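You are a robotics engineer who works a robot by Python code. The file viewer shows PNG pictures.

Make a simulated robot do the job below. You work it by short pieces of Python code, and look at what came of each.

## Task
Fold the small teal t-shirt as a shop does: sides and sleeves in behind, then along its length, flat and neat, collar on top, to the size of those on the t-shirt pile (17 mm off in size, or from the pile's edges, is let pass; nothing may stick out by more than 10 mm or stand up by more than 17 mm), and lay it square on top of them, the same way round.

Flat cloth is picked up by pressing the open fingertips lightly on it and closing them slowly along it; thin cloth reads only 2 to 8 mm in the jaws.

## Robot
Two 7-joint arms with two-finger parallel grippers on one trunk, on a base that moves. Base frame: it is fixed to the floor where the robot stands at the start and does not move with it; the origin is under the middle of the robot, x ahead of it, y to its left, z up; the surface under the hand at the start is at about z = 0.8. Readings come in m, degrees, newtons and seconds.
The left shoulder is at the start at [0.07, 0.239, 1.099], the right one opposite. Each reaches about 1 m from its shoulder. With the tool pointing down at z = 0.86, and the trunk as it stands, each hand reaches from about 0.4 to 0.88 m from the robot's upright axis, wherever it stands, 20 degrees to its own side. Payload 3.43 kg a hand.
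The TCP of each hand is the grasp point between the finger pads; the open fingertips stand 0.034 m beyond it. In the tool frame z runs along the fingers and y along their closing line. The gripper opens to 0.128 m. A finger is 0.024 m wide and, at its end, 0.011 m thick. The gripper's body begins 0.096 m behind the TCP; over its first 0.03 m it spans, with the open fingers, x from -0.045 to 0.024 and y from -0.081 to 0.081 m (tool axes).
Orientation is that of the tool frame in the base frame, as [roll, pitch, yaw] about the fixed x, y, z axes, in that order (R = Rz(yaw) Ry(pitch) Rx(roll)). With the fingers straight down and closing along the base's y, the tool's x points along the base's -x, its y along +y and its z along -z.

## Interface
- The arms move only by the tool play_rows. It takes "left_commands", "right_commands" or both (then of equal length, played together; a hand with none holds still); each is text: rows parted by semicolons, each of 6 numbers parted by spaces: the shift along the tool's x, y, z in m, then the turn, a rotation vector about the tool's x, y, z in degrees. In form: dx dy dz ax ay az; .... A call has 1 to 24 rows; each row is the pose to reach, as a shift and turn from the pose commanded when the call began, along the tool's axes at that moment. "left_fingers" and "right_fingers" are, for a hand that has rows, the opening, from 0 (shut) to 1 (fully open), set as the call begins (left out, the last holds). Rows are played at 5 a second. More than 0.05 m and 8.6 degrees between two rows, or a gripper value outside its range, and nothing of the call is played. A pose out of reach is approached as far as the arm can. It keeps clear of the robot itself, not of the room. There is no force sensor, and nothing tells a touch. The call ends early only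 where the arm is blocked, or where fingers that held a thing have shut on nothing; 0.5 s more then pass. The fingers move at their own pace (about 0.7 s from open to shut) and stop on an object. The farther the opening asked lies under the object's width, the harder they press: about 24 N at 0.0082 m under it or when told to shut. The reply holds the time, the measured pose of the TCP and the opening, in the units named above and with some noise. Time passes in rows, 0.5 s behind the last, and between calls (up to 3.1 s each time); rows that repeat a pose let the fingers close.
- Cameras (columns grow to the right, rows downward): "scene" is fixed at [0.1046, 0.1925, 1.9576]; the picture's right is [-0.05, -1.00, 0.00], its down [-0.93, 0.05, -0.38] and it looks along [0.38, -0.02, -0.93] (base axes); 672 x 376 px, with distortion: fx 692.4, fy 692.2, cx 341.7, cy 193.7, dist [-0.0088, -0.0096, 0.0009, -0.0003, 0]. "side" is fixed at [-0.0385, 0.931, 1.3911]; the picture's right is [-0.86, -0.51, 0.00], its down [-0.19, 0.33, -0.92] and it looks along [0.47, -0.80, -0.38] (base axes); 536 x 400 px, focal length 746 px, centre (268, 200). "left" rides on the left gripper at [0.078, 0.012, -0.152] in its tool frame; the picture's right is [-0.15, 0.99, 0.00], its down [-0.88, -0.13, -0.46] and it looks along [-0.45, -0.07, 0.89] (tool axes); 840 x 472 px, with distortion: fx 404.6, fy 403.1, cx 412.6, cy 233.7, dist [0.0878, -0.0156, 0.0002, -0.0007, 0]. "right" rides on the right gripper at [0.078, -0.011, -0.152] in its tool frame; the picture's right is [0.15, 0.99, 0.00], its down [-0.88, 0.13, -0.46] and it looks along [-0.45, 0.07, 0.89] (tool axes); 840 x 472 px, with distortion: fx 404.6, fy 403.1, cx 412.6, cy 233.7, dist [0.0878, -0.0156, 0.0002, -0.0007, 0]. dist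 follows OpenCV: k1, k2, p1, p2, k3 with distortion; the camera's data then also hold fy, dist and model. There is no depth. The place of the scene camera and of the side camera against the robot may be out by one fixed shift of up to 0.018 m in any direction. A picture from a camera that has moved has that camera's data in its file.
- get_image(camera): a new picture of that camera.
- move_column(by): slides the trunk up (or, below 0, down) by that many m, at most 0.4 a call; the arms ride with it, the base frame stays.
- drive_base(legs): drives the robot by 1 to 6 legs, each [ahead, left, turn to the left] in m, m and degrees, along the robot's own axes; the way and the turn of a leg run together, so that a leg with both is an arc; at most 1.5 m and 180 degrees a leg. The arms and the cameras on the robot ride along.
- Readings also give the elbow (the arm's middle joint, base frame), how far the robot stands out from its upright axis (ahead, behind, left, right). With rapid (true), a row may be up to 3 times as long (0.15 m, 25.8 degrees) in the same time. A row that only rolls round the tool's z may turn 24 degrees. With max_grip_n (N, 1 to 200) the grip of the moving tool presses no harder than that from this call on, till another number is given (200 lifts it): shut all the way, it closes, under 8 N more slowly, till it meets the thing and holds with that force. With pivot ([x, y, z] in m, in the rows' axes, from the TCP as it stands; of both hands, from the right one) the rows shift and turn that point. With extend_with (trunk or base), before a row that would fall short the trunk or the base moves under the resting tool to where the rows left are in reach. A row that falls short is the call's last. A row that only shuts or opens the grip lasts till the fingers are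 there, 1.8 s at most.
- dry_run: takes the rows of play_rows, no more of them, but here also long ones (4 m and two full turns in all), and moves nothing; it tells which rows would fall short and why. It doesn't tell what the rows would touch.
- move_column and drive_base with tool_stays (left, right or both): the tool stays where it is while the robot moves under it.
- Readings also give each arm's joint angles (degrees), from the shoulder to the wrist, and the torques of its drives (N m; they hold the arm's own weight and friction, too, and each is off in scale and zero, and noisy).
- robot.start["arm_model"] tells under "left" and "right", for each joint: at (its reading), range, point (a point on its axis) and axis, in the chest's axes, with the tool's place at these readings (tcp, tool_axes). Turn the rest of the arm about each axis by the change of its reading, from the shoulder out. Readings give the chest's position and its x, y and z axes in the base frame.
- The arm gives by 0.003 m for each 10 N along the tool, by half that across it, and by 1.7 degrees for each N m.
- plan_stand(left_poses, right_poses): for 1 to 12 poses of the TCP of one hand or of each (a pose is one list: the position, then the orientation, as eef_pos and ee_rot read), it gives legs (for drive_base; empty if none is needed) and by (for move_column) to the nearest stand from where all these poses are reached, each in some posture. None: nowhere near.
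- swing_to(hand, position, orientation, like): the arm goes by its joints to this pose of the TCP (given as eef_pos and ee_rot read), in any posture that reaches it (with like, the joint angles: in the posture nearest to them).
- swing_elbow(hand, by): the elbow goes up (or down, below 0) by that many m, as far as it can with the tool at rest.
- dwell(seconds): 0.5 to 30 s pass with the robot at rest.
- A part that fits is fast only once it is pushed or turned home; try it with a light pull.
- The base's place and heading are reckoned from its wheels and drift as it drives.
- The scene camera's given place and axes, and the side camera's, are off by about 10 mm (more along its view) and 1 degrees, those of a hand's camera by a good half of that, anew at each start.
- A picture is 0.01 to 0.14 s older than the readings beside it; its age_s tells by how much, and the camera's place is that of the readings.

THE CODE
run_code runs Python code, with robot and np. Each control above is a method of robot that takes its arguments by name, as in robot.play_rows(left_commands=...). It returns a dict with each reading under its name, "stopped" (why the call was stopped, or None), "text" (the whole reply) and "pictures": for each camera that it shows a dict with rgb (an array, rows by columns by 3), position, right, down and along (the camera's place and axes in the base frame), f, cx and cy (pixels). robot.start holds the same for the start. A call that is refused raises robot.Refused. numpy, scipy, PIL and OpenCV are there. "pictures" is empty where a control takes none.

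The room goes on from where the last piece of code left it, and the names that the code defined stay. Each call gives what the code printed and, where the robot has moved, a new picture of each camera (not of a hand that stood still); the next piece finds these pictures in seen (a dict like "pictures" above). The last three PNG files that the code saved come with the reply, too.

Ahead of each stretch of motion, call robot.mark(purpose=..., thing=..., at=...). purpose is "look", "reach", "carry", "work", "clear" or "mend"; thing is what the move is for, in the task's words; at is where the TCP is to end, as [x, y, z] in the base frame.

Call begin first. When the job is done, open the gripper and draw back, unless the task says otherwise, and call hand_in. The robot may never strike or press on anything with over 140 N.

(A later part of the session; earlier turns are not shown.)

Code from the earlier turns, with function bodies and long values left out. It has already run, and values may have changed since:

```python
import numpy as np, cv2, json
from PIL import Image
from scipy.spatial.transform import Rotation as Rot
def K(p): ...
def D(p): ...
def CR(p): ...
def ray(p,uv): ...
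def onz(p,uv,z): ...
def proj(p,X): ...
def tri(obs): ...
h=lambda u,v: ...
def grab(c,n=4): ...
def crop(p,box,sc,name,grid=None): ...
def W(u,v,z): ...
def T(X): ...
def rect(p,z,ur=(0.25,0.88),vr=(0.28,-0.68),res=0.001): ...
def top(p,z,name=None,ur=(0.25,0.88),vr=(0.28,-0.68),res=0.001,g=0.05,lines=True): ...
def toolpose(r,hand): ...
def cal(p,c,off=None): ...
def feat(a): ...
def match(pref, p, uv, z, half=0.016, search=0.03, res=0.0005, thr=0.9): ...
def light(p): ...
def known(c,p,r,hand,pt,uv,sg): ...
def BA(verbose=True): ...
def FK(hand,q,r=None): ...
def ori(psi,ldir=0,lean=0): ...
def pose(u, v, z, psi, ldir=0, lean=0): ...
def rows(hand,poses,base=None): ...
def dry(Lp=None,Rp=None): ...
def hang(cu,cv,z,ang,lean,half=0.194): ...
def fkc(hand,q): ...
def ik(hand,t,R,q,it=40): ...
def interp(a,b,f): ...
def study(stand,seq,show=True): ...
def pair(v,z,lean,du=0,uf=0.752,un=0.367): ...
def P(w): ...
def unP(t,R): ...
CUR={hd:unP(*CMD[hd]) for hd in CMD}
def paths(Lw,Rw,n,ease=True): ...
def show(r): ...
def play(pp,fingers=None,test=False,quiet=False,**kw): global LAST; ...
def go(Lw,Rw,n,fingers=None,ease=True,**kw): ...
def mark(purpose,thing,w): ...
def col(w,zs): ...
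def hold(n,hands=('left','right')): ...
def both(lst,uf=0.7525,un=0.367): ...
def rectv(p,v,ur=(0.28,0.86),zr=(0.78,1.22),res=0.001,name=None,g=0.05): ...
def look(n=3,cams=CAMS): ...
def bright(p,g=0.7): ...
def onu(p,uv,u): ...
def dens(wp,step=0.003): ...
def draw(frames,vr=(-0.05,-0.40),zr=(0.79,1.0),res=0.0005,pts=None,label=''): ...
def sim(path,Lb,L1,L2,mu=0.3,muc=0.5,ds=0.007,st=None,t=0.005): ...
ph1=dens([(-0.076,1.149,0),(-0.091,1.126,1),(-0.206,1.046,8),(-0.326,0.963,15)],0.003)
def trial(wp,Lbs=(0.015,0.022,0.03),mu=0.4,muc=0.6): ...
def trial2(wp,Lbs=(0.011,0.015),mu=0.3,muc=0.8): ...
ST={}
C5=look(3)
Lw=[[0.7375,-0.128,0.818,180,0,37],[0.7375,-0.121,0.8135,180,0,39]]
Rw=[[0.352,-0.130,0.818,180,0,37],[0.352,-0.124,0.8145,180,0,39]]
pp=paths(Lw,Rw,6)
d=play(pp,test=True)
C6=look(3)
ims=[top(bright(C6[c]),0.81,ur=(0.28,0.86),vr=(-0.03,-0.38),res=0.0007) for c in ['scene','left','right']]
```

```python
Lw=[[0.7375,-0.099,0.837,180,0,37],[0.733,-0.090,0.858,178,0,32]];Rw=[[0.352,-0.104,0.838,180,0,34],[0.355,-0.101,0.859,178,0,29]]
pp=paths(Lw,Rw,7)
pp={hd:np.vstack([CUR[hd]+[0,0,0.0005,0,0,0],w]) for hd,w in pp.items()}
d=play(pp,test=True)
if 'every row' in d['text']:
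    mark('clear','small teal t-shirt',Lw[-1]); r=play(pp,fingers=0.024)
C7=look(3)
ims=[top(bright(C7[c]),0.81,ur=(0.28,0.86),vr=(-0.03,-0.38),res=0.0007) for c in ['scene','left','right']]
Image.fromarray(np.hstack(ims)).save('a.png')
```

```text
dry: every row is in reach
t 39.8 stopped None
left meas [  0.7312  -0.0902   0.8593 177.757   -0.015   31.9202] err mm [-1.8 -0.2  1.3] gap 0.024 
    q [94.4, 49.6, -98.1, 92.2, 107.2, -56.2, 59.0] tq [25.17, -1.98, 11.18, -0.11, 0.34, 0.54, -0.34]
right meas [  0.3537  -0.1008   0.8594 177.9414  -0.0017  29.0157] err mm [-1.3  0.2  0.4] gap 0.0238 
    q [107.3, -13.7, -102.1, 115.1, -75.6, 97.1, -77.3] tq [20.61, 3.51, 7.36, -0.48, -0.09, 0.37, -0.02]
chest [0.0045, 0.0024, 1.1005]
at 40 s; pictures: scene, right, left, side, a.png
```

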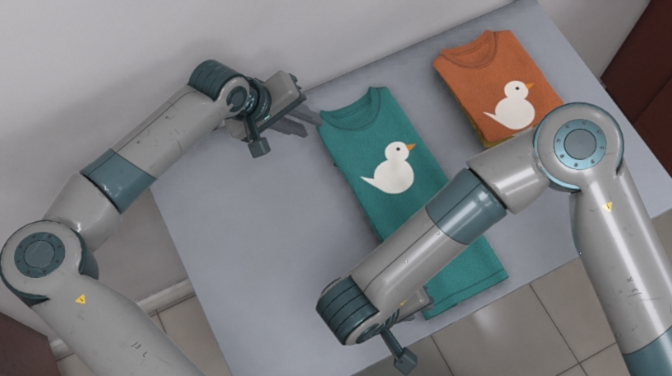

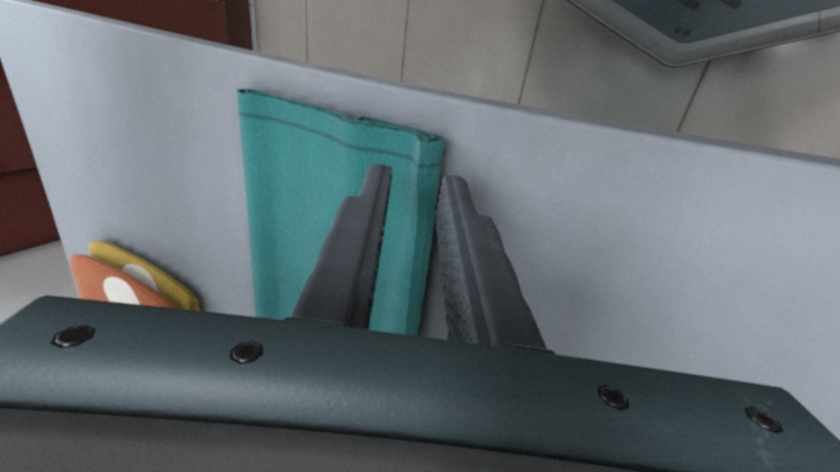

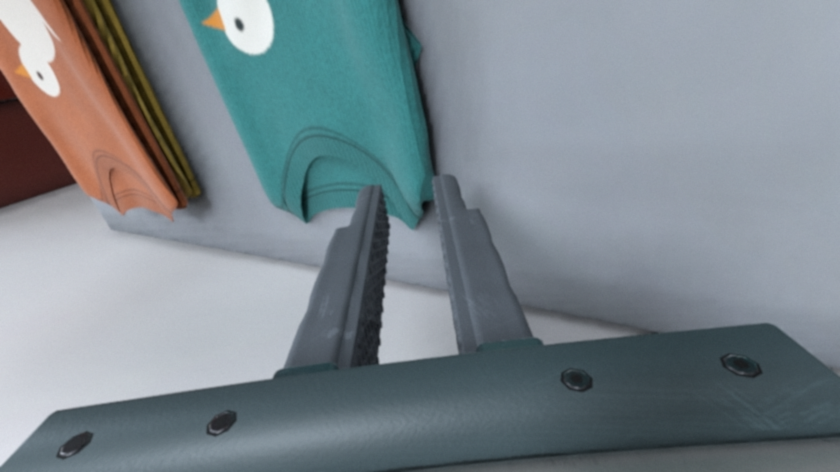

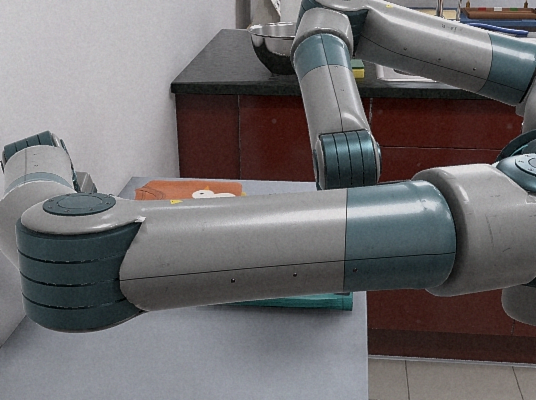

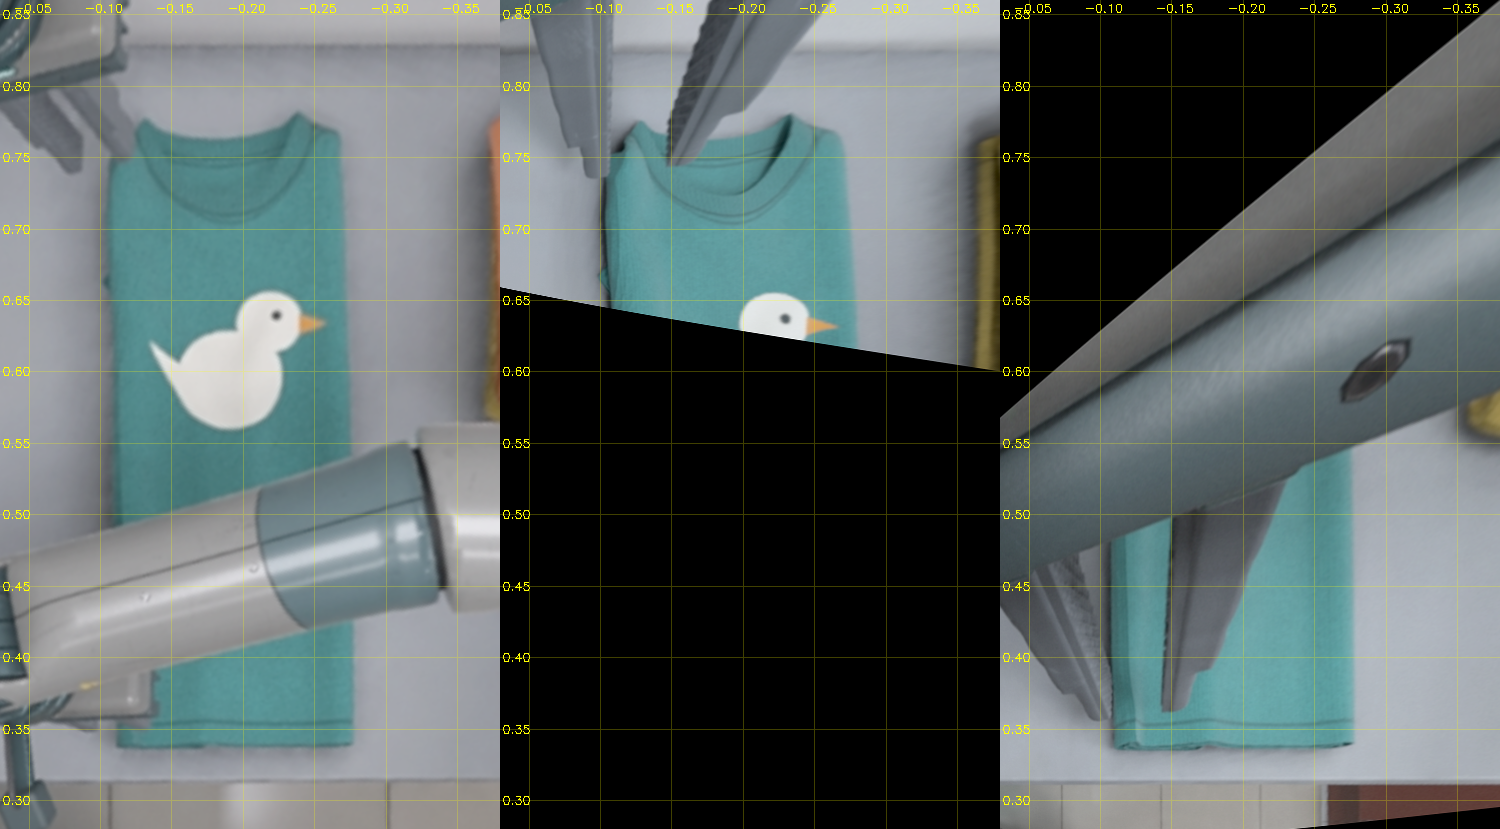

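```python
UM=0.554
Lw=[[0.68,-0.092,0.885,152,0,21],[UM,-0.126,0.875,90,0,6]];Rw=[[0.40,-0.16,0.888,152,0,14],[UM,-0.255,0.875,90,0,-6]]
pp=paths(Lw,Rw,17); d=play(pp,test=True)
print(max(Rot.from_matrix(P(a)[1].T@P(b)[1]).magnitude() for w in pp.values() for a,b in zip(w[:-1],w[1:]))*57.3)
if 'every row' in d['text']:
    mark('reach','small teal t-shirt',[UM,-0.126,0.806,90,0,6]); r=play(pp,fingers=0.06)
    C8=look(3)
    ims=[top(bright(C8[c]),0.815,ur=(0.28,0.86),vr=(-0.03,-0.58),res=0.0009) for c in ['scene','left','right']]
    Image.fromarray(np.hstack(ims)).save('a.png')
```

```text
dry: every row is in reach
6.943471119823328
t 44.3 stopped None
left meas [ 0.5522 -0.1271  0.8765 90.0051 -0.1002  5.8   ] err mm [-1.8 -1.1  1.5] gap 0.06 
    q [104.5, 33.9, -101.4, 112.8, 98.4, -76.8, 11.4] tq [24.39, -1.09, 9.97, -0.88, -0.01, 0.1, -0.33]
right meas [ 0.5524 -0.2561  0.8755 89.8948 -0.1107 -5.9998] err mm [-1.6 -1.1  0.5] gap 0.0598 
    q [101.4, 18.4, -99.4, 91.7, -75.5, 79.4, -42.7] tq [27.26, -0.51, 7.8, -0.24, 0.02, -0.19, -0.18]
chest [0.0051, 0.0005, 1.0986]
at 44 s; pictures: scene, right, left, side, a.png
```

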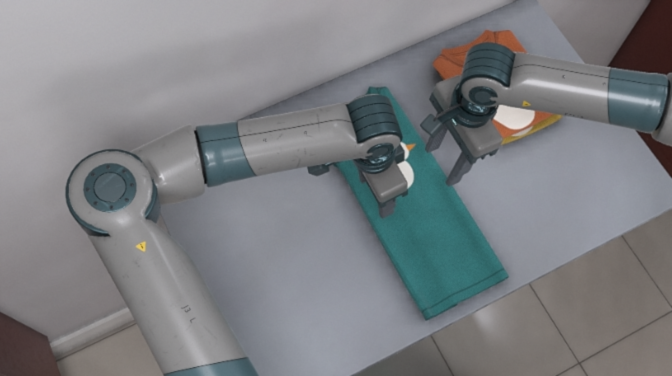

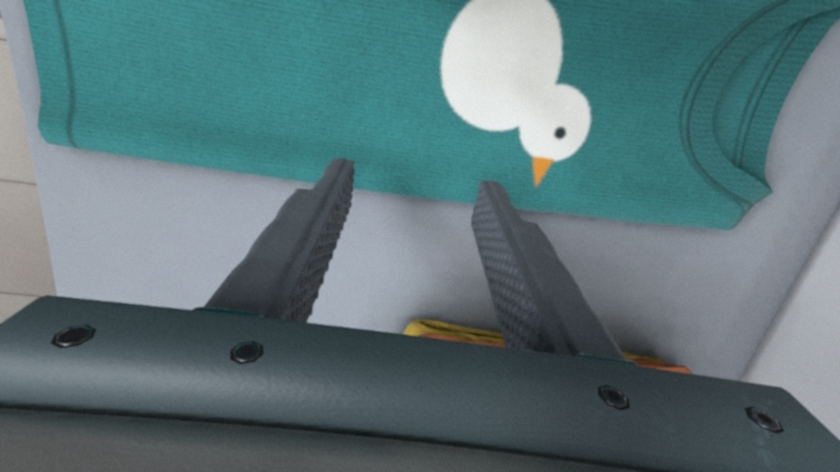

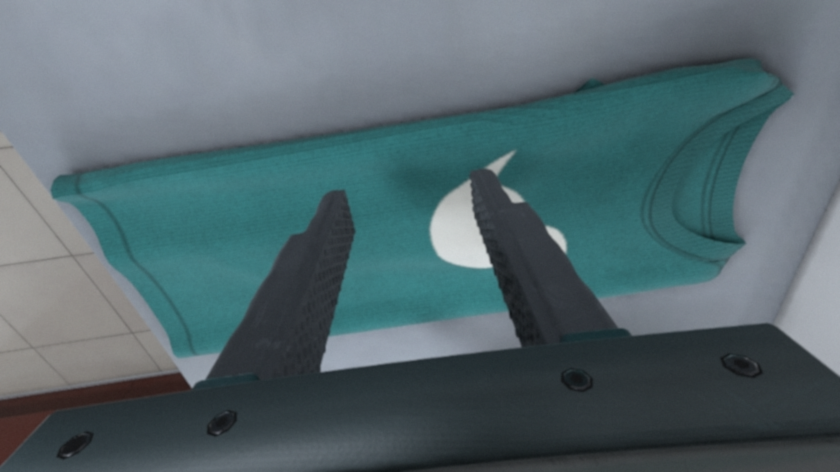

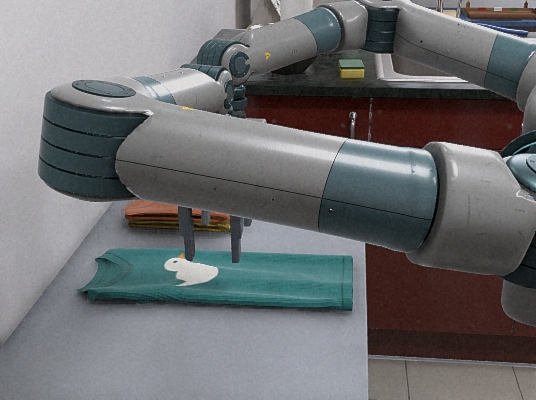

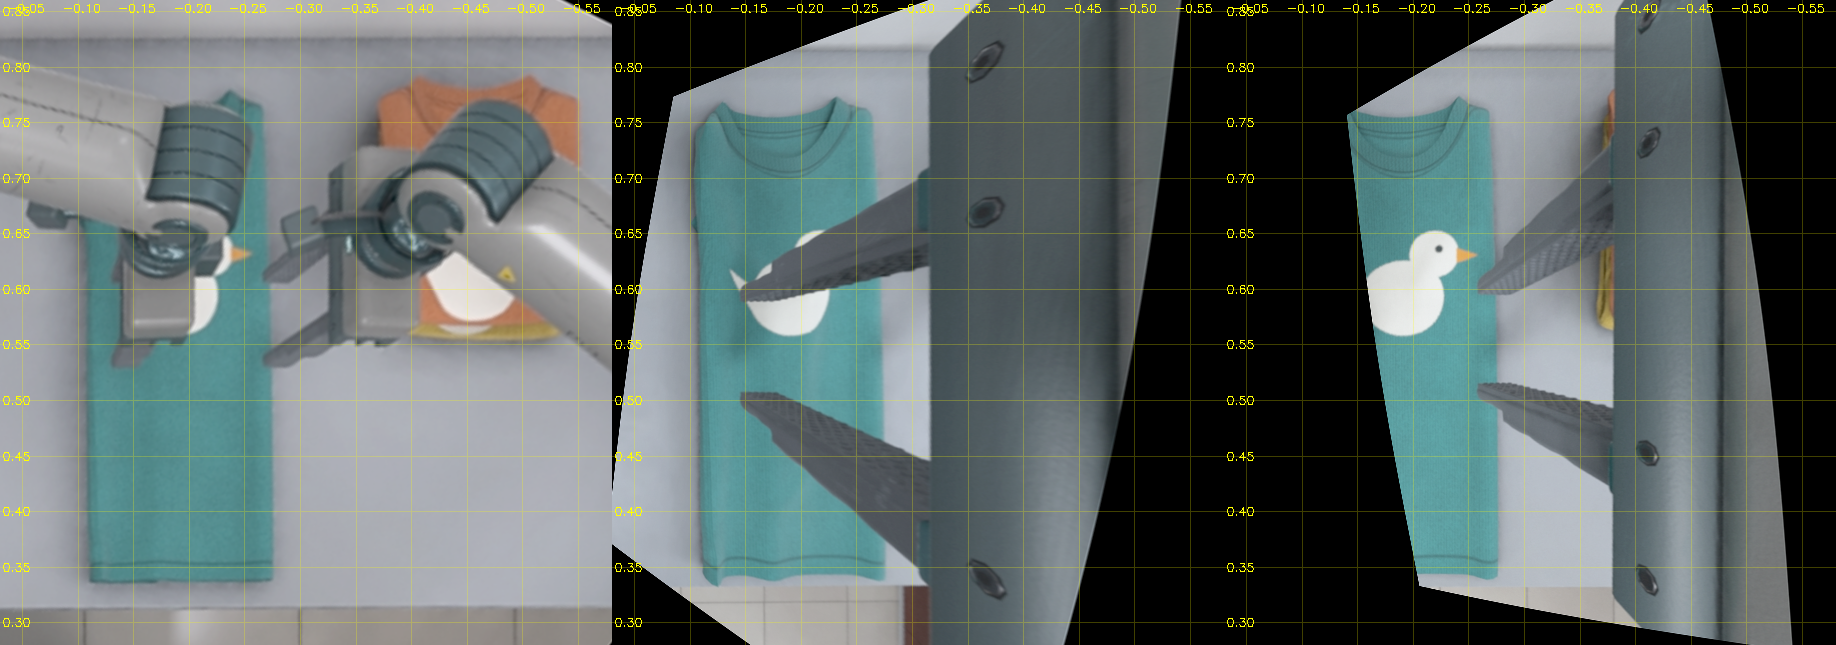

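```python
C8=look(6)
crop(bright(C8['side']),(60,190,380,330),5,'a.png',20)
crop(bright(C8['left']),(30,140,330,380),5,'b.png',20)
crop(bright(C8['left']),(520,30,820,310),4,'c.png',20)
for k,obs in dict(tail=[('left',(515.5,150.5)),('side',(176,286))],eye=[('right',(560,132.7)),('side',(175,264.3))],beak=[('right',(537,188)),('scene',(416,143.5))],belly=[('right',(441,65)),('left',(430,232))],neckR=[('right',(772,190)),('left',(746,243))],neckL=[('left',(793,94)),('side',(78,291))]).items():
    X,e=tri([(C8[c],uv) for c,uv in obs]); print(k,T(X),e)
print('hem profile',np.array([onu(C8['left'],uv,0.337) for uv in [(60,175),(52,186),(53,196),(70,203),(85,215),(96,235),(108,262),(125,277),(150,305),(166,330),(175,357)]])[:,1:])
```

```text
tail [ 0.6163 -0.1349  0.8181] [0.001, 0.001]
eye [ 0.6382 -0.2235  0.8093] [0.0005, 0.0005]
beak [ 0.6351 -0.2601  0.8067] [0.0002, 0.0002]
belly [ 0.5592 -0.196   0.8013] [0.0008, 0.0008]
neckR [ 0.7844 -0.2415  0.8031] [0.0001, 0.0001]
neckL [ 0.7783 -0.1339  0.8015] [0.0016, 0.0016]
hem profile [[-0.1143  0.8056]
 [-0.1173  0.815 ]
 [-0.1223  0.8187]
 [-0.1308  0.8118]
 [-0.1419  0.8079]
 [-0.1564  0.81  ]
 [-0.1757  0.8148]
 [-0.1926  0.8106]
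 [-0.2239  0.8066]
 [-0.2507  0.8073]
 [-0.2743  0.8147]]
at 44 s; pictures: a.png, b.png, c.png
```

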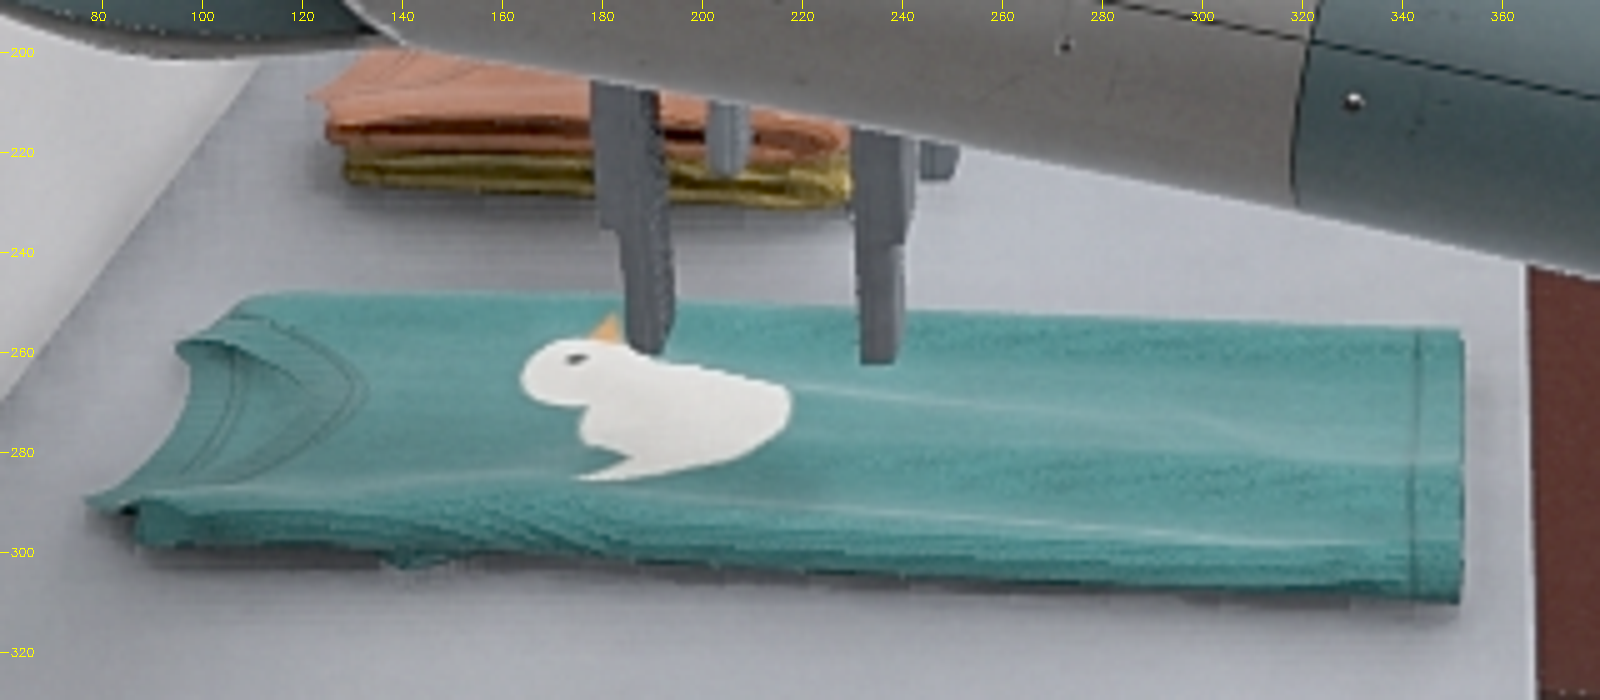

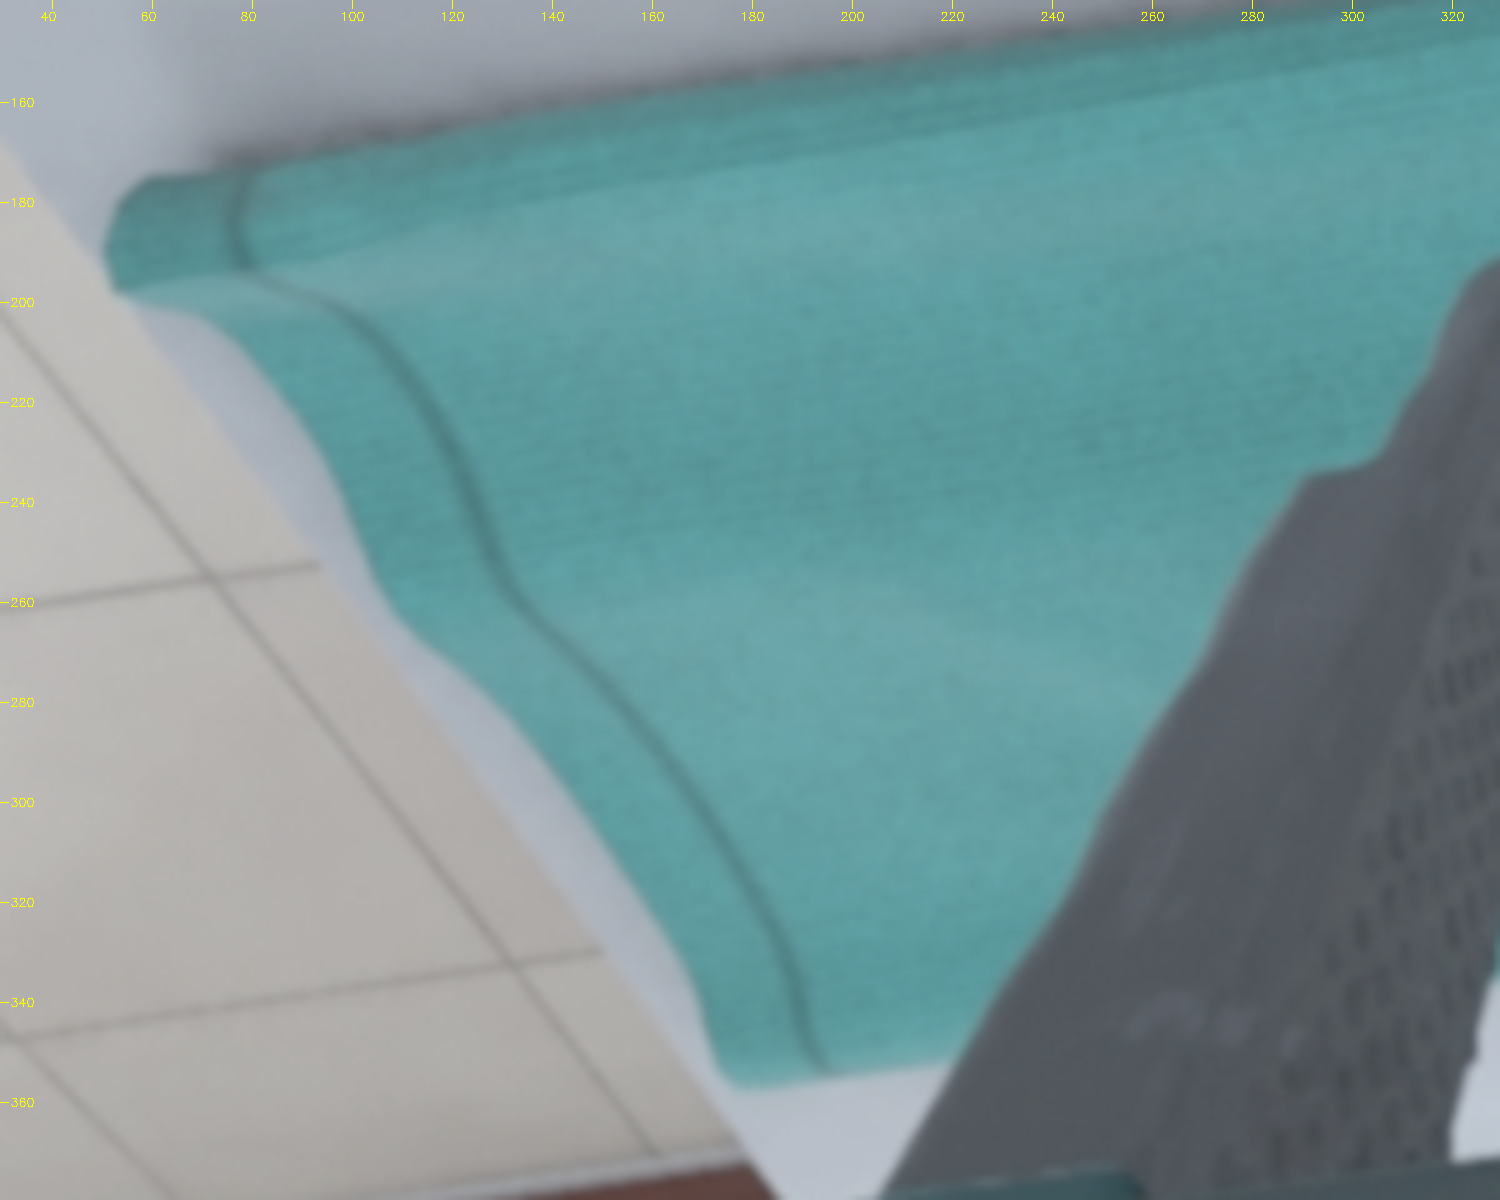

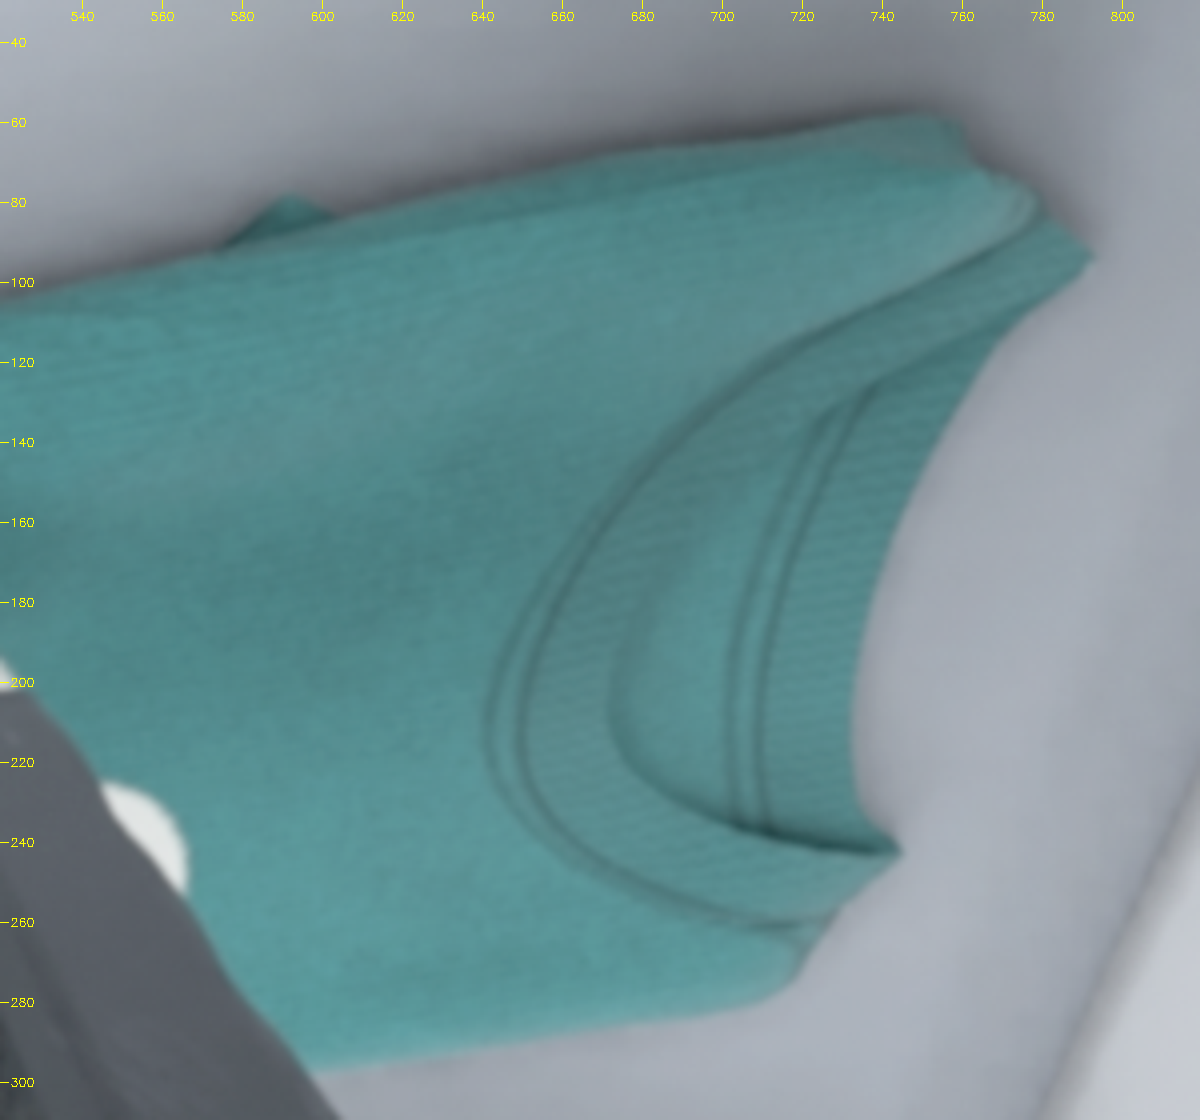

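```python
zs=np.array([0.865,0.848,0.831,0.819,0.812,0.8075,0.8045,0.8035,0.8035])
r=play({'left':col([0.5547,-0.126,0,90,0,6],zs-0.001),'right':col([0.5547,-0.255,0,90,0,-6],zs)})
```

```text
t 46.3 stopped None
left meas [ 0.5535 -0.1266  0.8058 90.0101 -0.2003  5.8   ] err mm [-1.2 -0.6  3.3] gap 0.0598 
    q [98.8, 33.5, -105.1, 113.0, 91.0, -72.1, 12.7] tq [21.89, -2.56, 8.4, 0.04, 0.1, 0.14, -0.36]
right meas [ 0.5531 -0.2565  0.8059 89.8948 -0.1105 -5.8998] err mm [-1.6 -1.5  2.4] gap 0.0598 
    q [96.5, 18.0, -103.0, 91.7, -80.2, 74.4, -42.4] tq [25.6, -2.37, 7.2, 0.14, -0.18, -0.14, -0.09]
chest [0.0045, 0.0005, 1.0979]
at 46 s; pictures: scene, right, left, side
```

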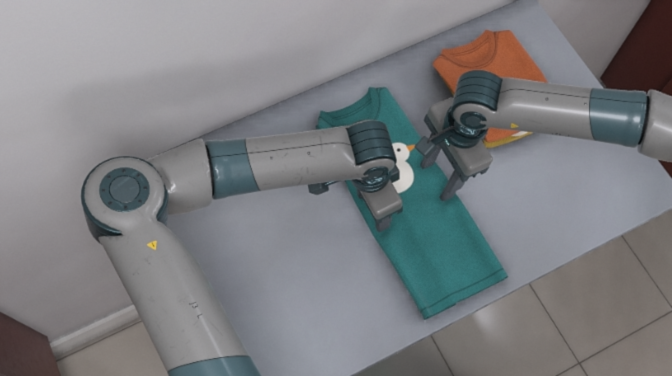

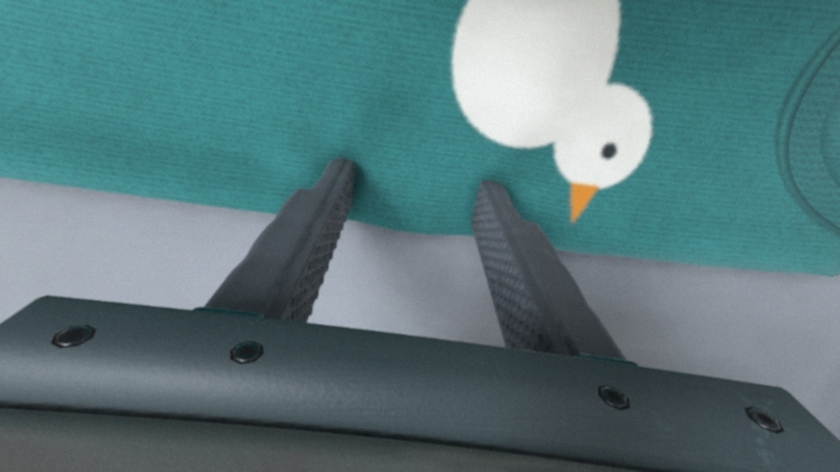

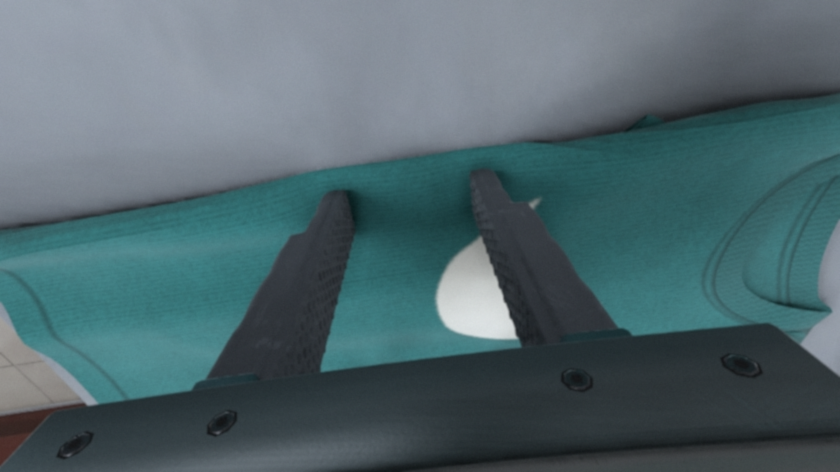

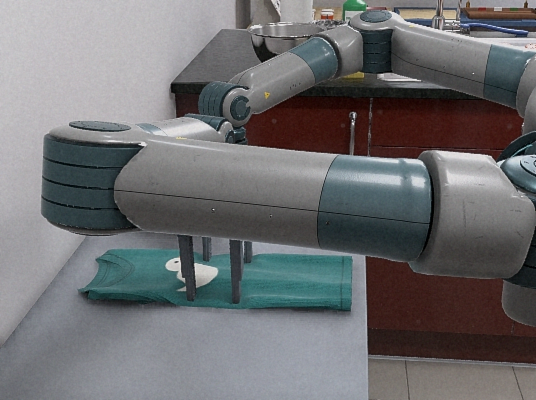

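```python
mark('work','small teal t-shirt',CUR['left'])
r=play(hold(6),fingers=0,max_grip_n=7)
C9=look(3)
crop(bright(C9['side']),(60,210,380,330),5,'a.png',20)
crop(bright(C9['left']),(280,100,560,300),5,'b.png',20)
```

```text
t 51.5 stopped None
left meas [ 0.5531 -0.1261  0.8059 90.111  -0.2114  6.2996] err mm [-1.6 -0.1  3.4] gap 0.0084 
    q [98.6, 33.8, -105.0, 113.3, 90.8, -71.8, 12.9] tq [21.67, -1.57, 8.14, 0.0, -0.04, -0.08, -0.33]
right meas [ 0.5529 -0.256   0.8059 90.0948 -0.0899 -5.9002] err mm [-1.8 -1.   2.4] gap 0.0108 
    q [96.5, 17.9, -102.9, 91.7, -80.3, 74.5, -42.4] tq [25.29, -1.03, 6.62, 0.29, -0.21, -0.04, -0.05]
chest [0.0042, 0.0005, 1.0978]
at 52 s; pictures: scene, right, left, side, a.png, b.png
```

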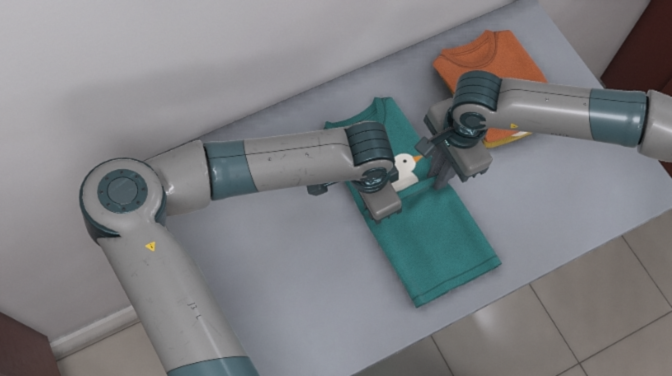

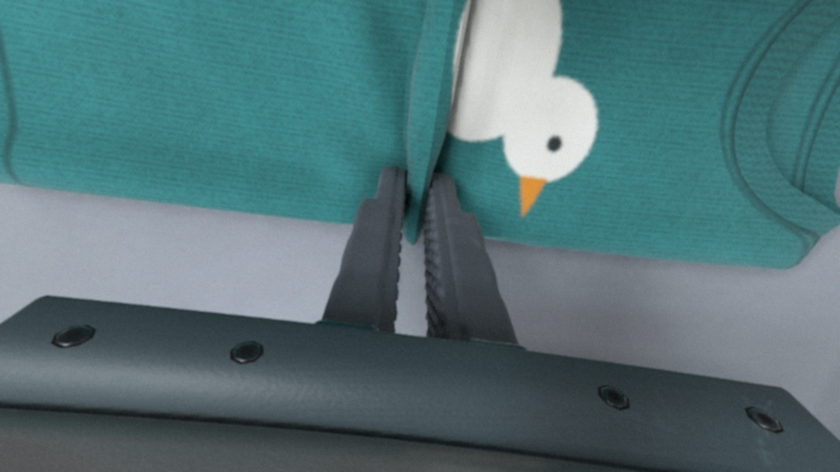

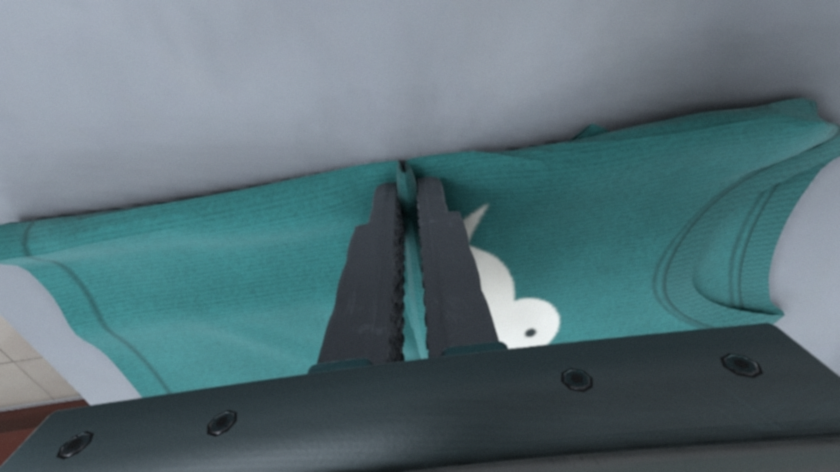

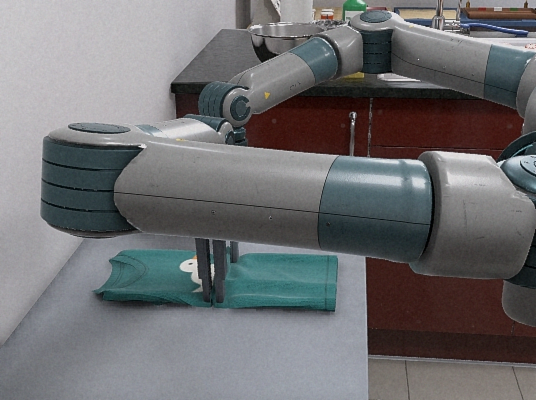

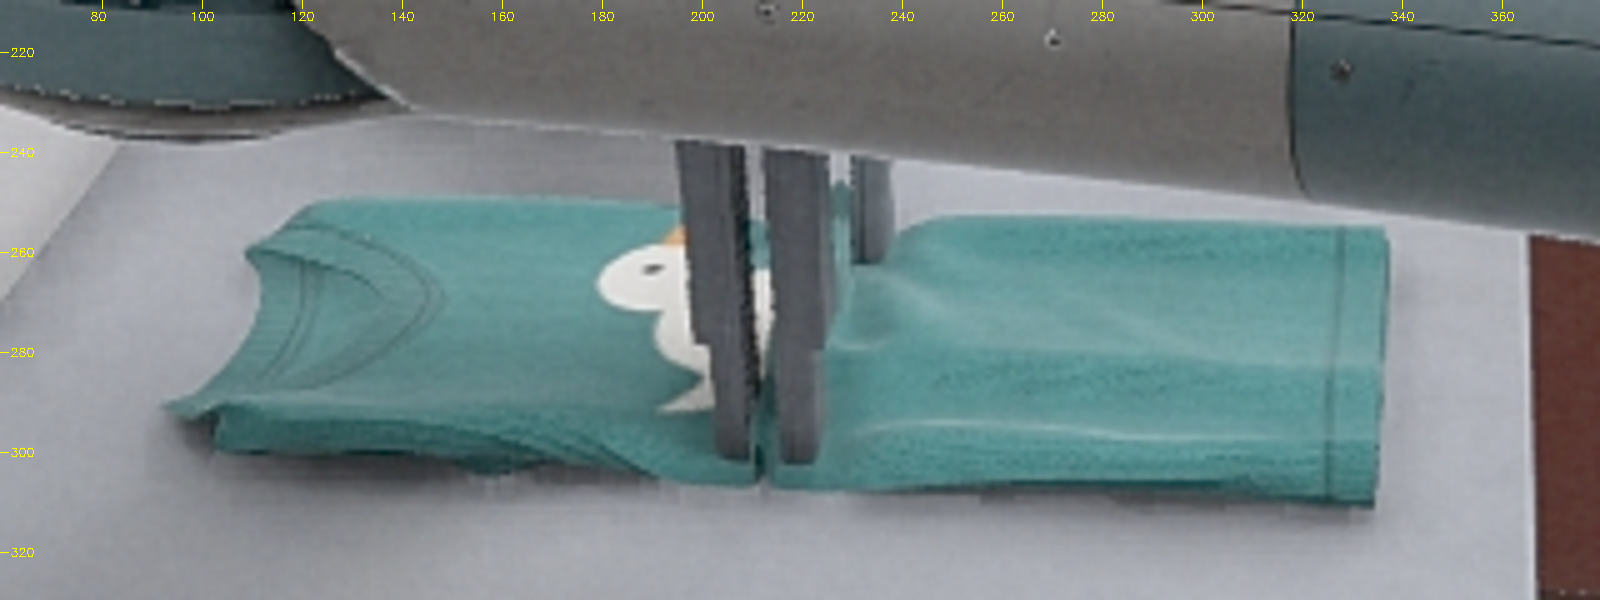

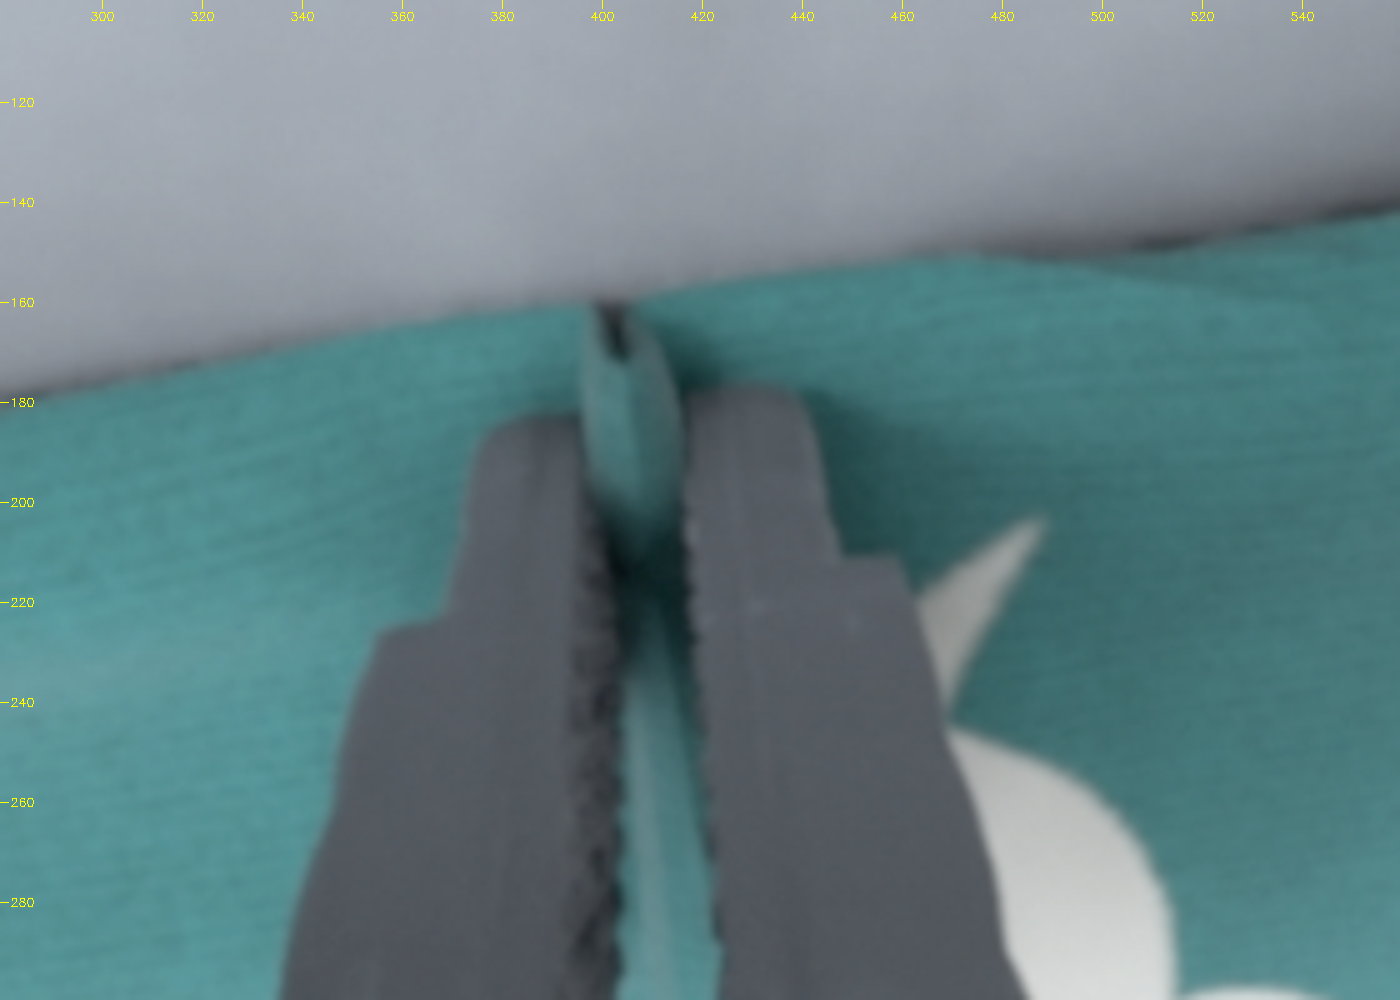

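```python
def duo(lst,hv=0.0645,sp=6):
    return [[u,v+hv,z-0.001,90,-ln,sp] for u,v,z,ln in lst],[[u,v-hv,z,90,-ln,-sp] for u,v,z,ln in lst]
Lw,Rw=duo([(0.557,-0.1905,0.835,0),(0.60,-0.1905,0.96,4),(0.645,-0.20,1.075,12)])
mark('work','small teal t-shirt',Lw[-1])
pp=paths(Lw,Rw,18); d=play(pp,test=True)
if 'every row' in d['text']:
    r=play(pp,fingers=0,max_grip_n=12)
    C10=look(3)
```

```text
dry: every row is in reach
t 55.6 stopped None
left meas [  0.6436  -0.136    1.0754  89.9471 -12.0483   6.1566] err mm [-1.4 -0.5  1.4] gap 0.0077 
    q [119.6, 30.5, -96.0, 95.3, 104.1, -90.3, -1.9] tq [25.09, -3.68, 9.58, -3.46, -0.36, 0.11, -0.4]
right meas [  0.6436  -0.266    1.0759  89.9689 -12.1598  -5.9381] err mm [-1.4 -1.5  0.9] gap 0.0072 
    q [113.7, 12.5, -91.8, 71.2, -71.6, 87.1, -53.9] tq [28.65, -0.52, 7.59, -1.48, -0.3, -0.55, -0.18]
chest [0.0051, 0.0006, 1.0988]
at 57 s; pictures: scene, right, left, side
```

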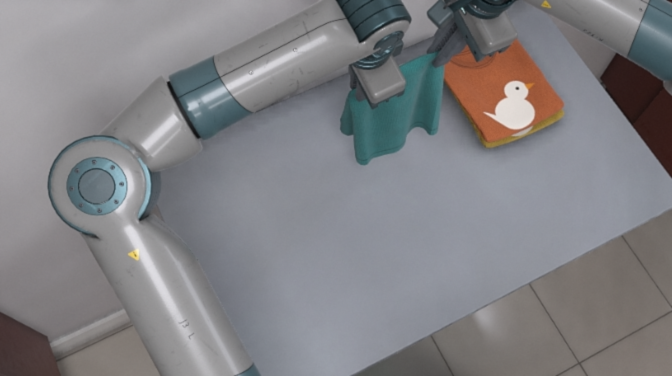

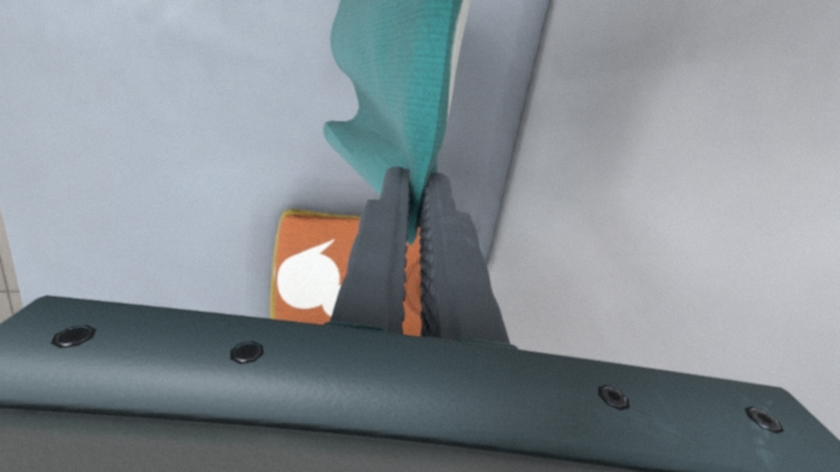

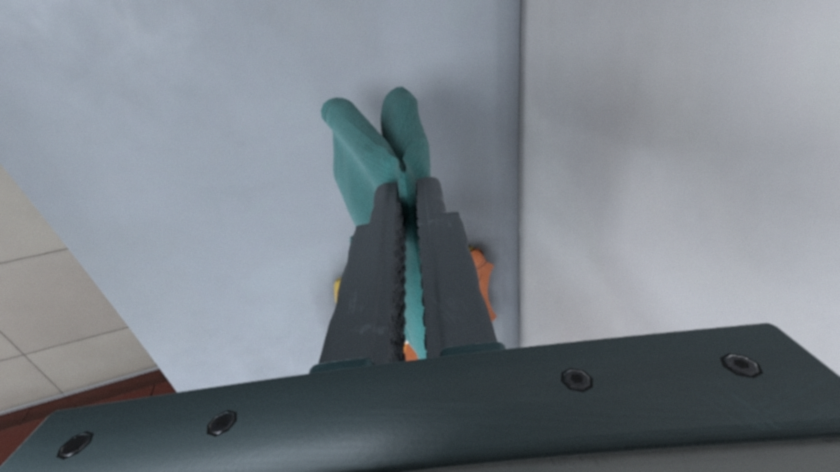

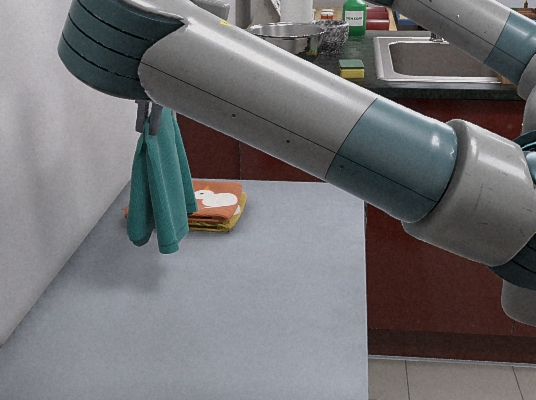

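```python
C10=look(6)
crop(bright(C10['side']),(100,90,260,270),6,'a.png',10)
crop(bright(C10['scene']),(320,30,470,180),7,'b.png',10)
crop(bright(C10['left']),(290,60,470,240),6,'c.png',10)
```

```text
at 57 s; pictures: a.png, b.png, c.png
```

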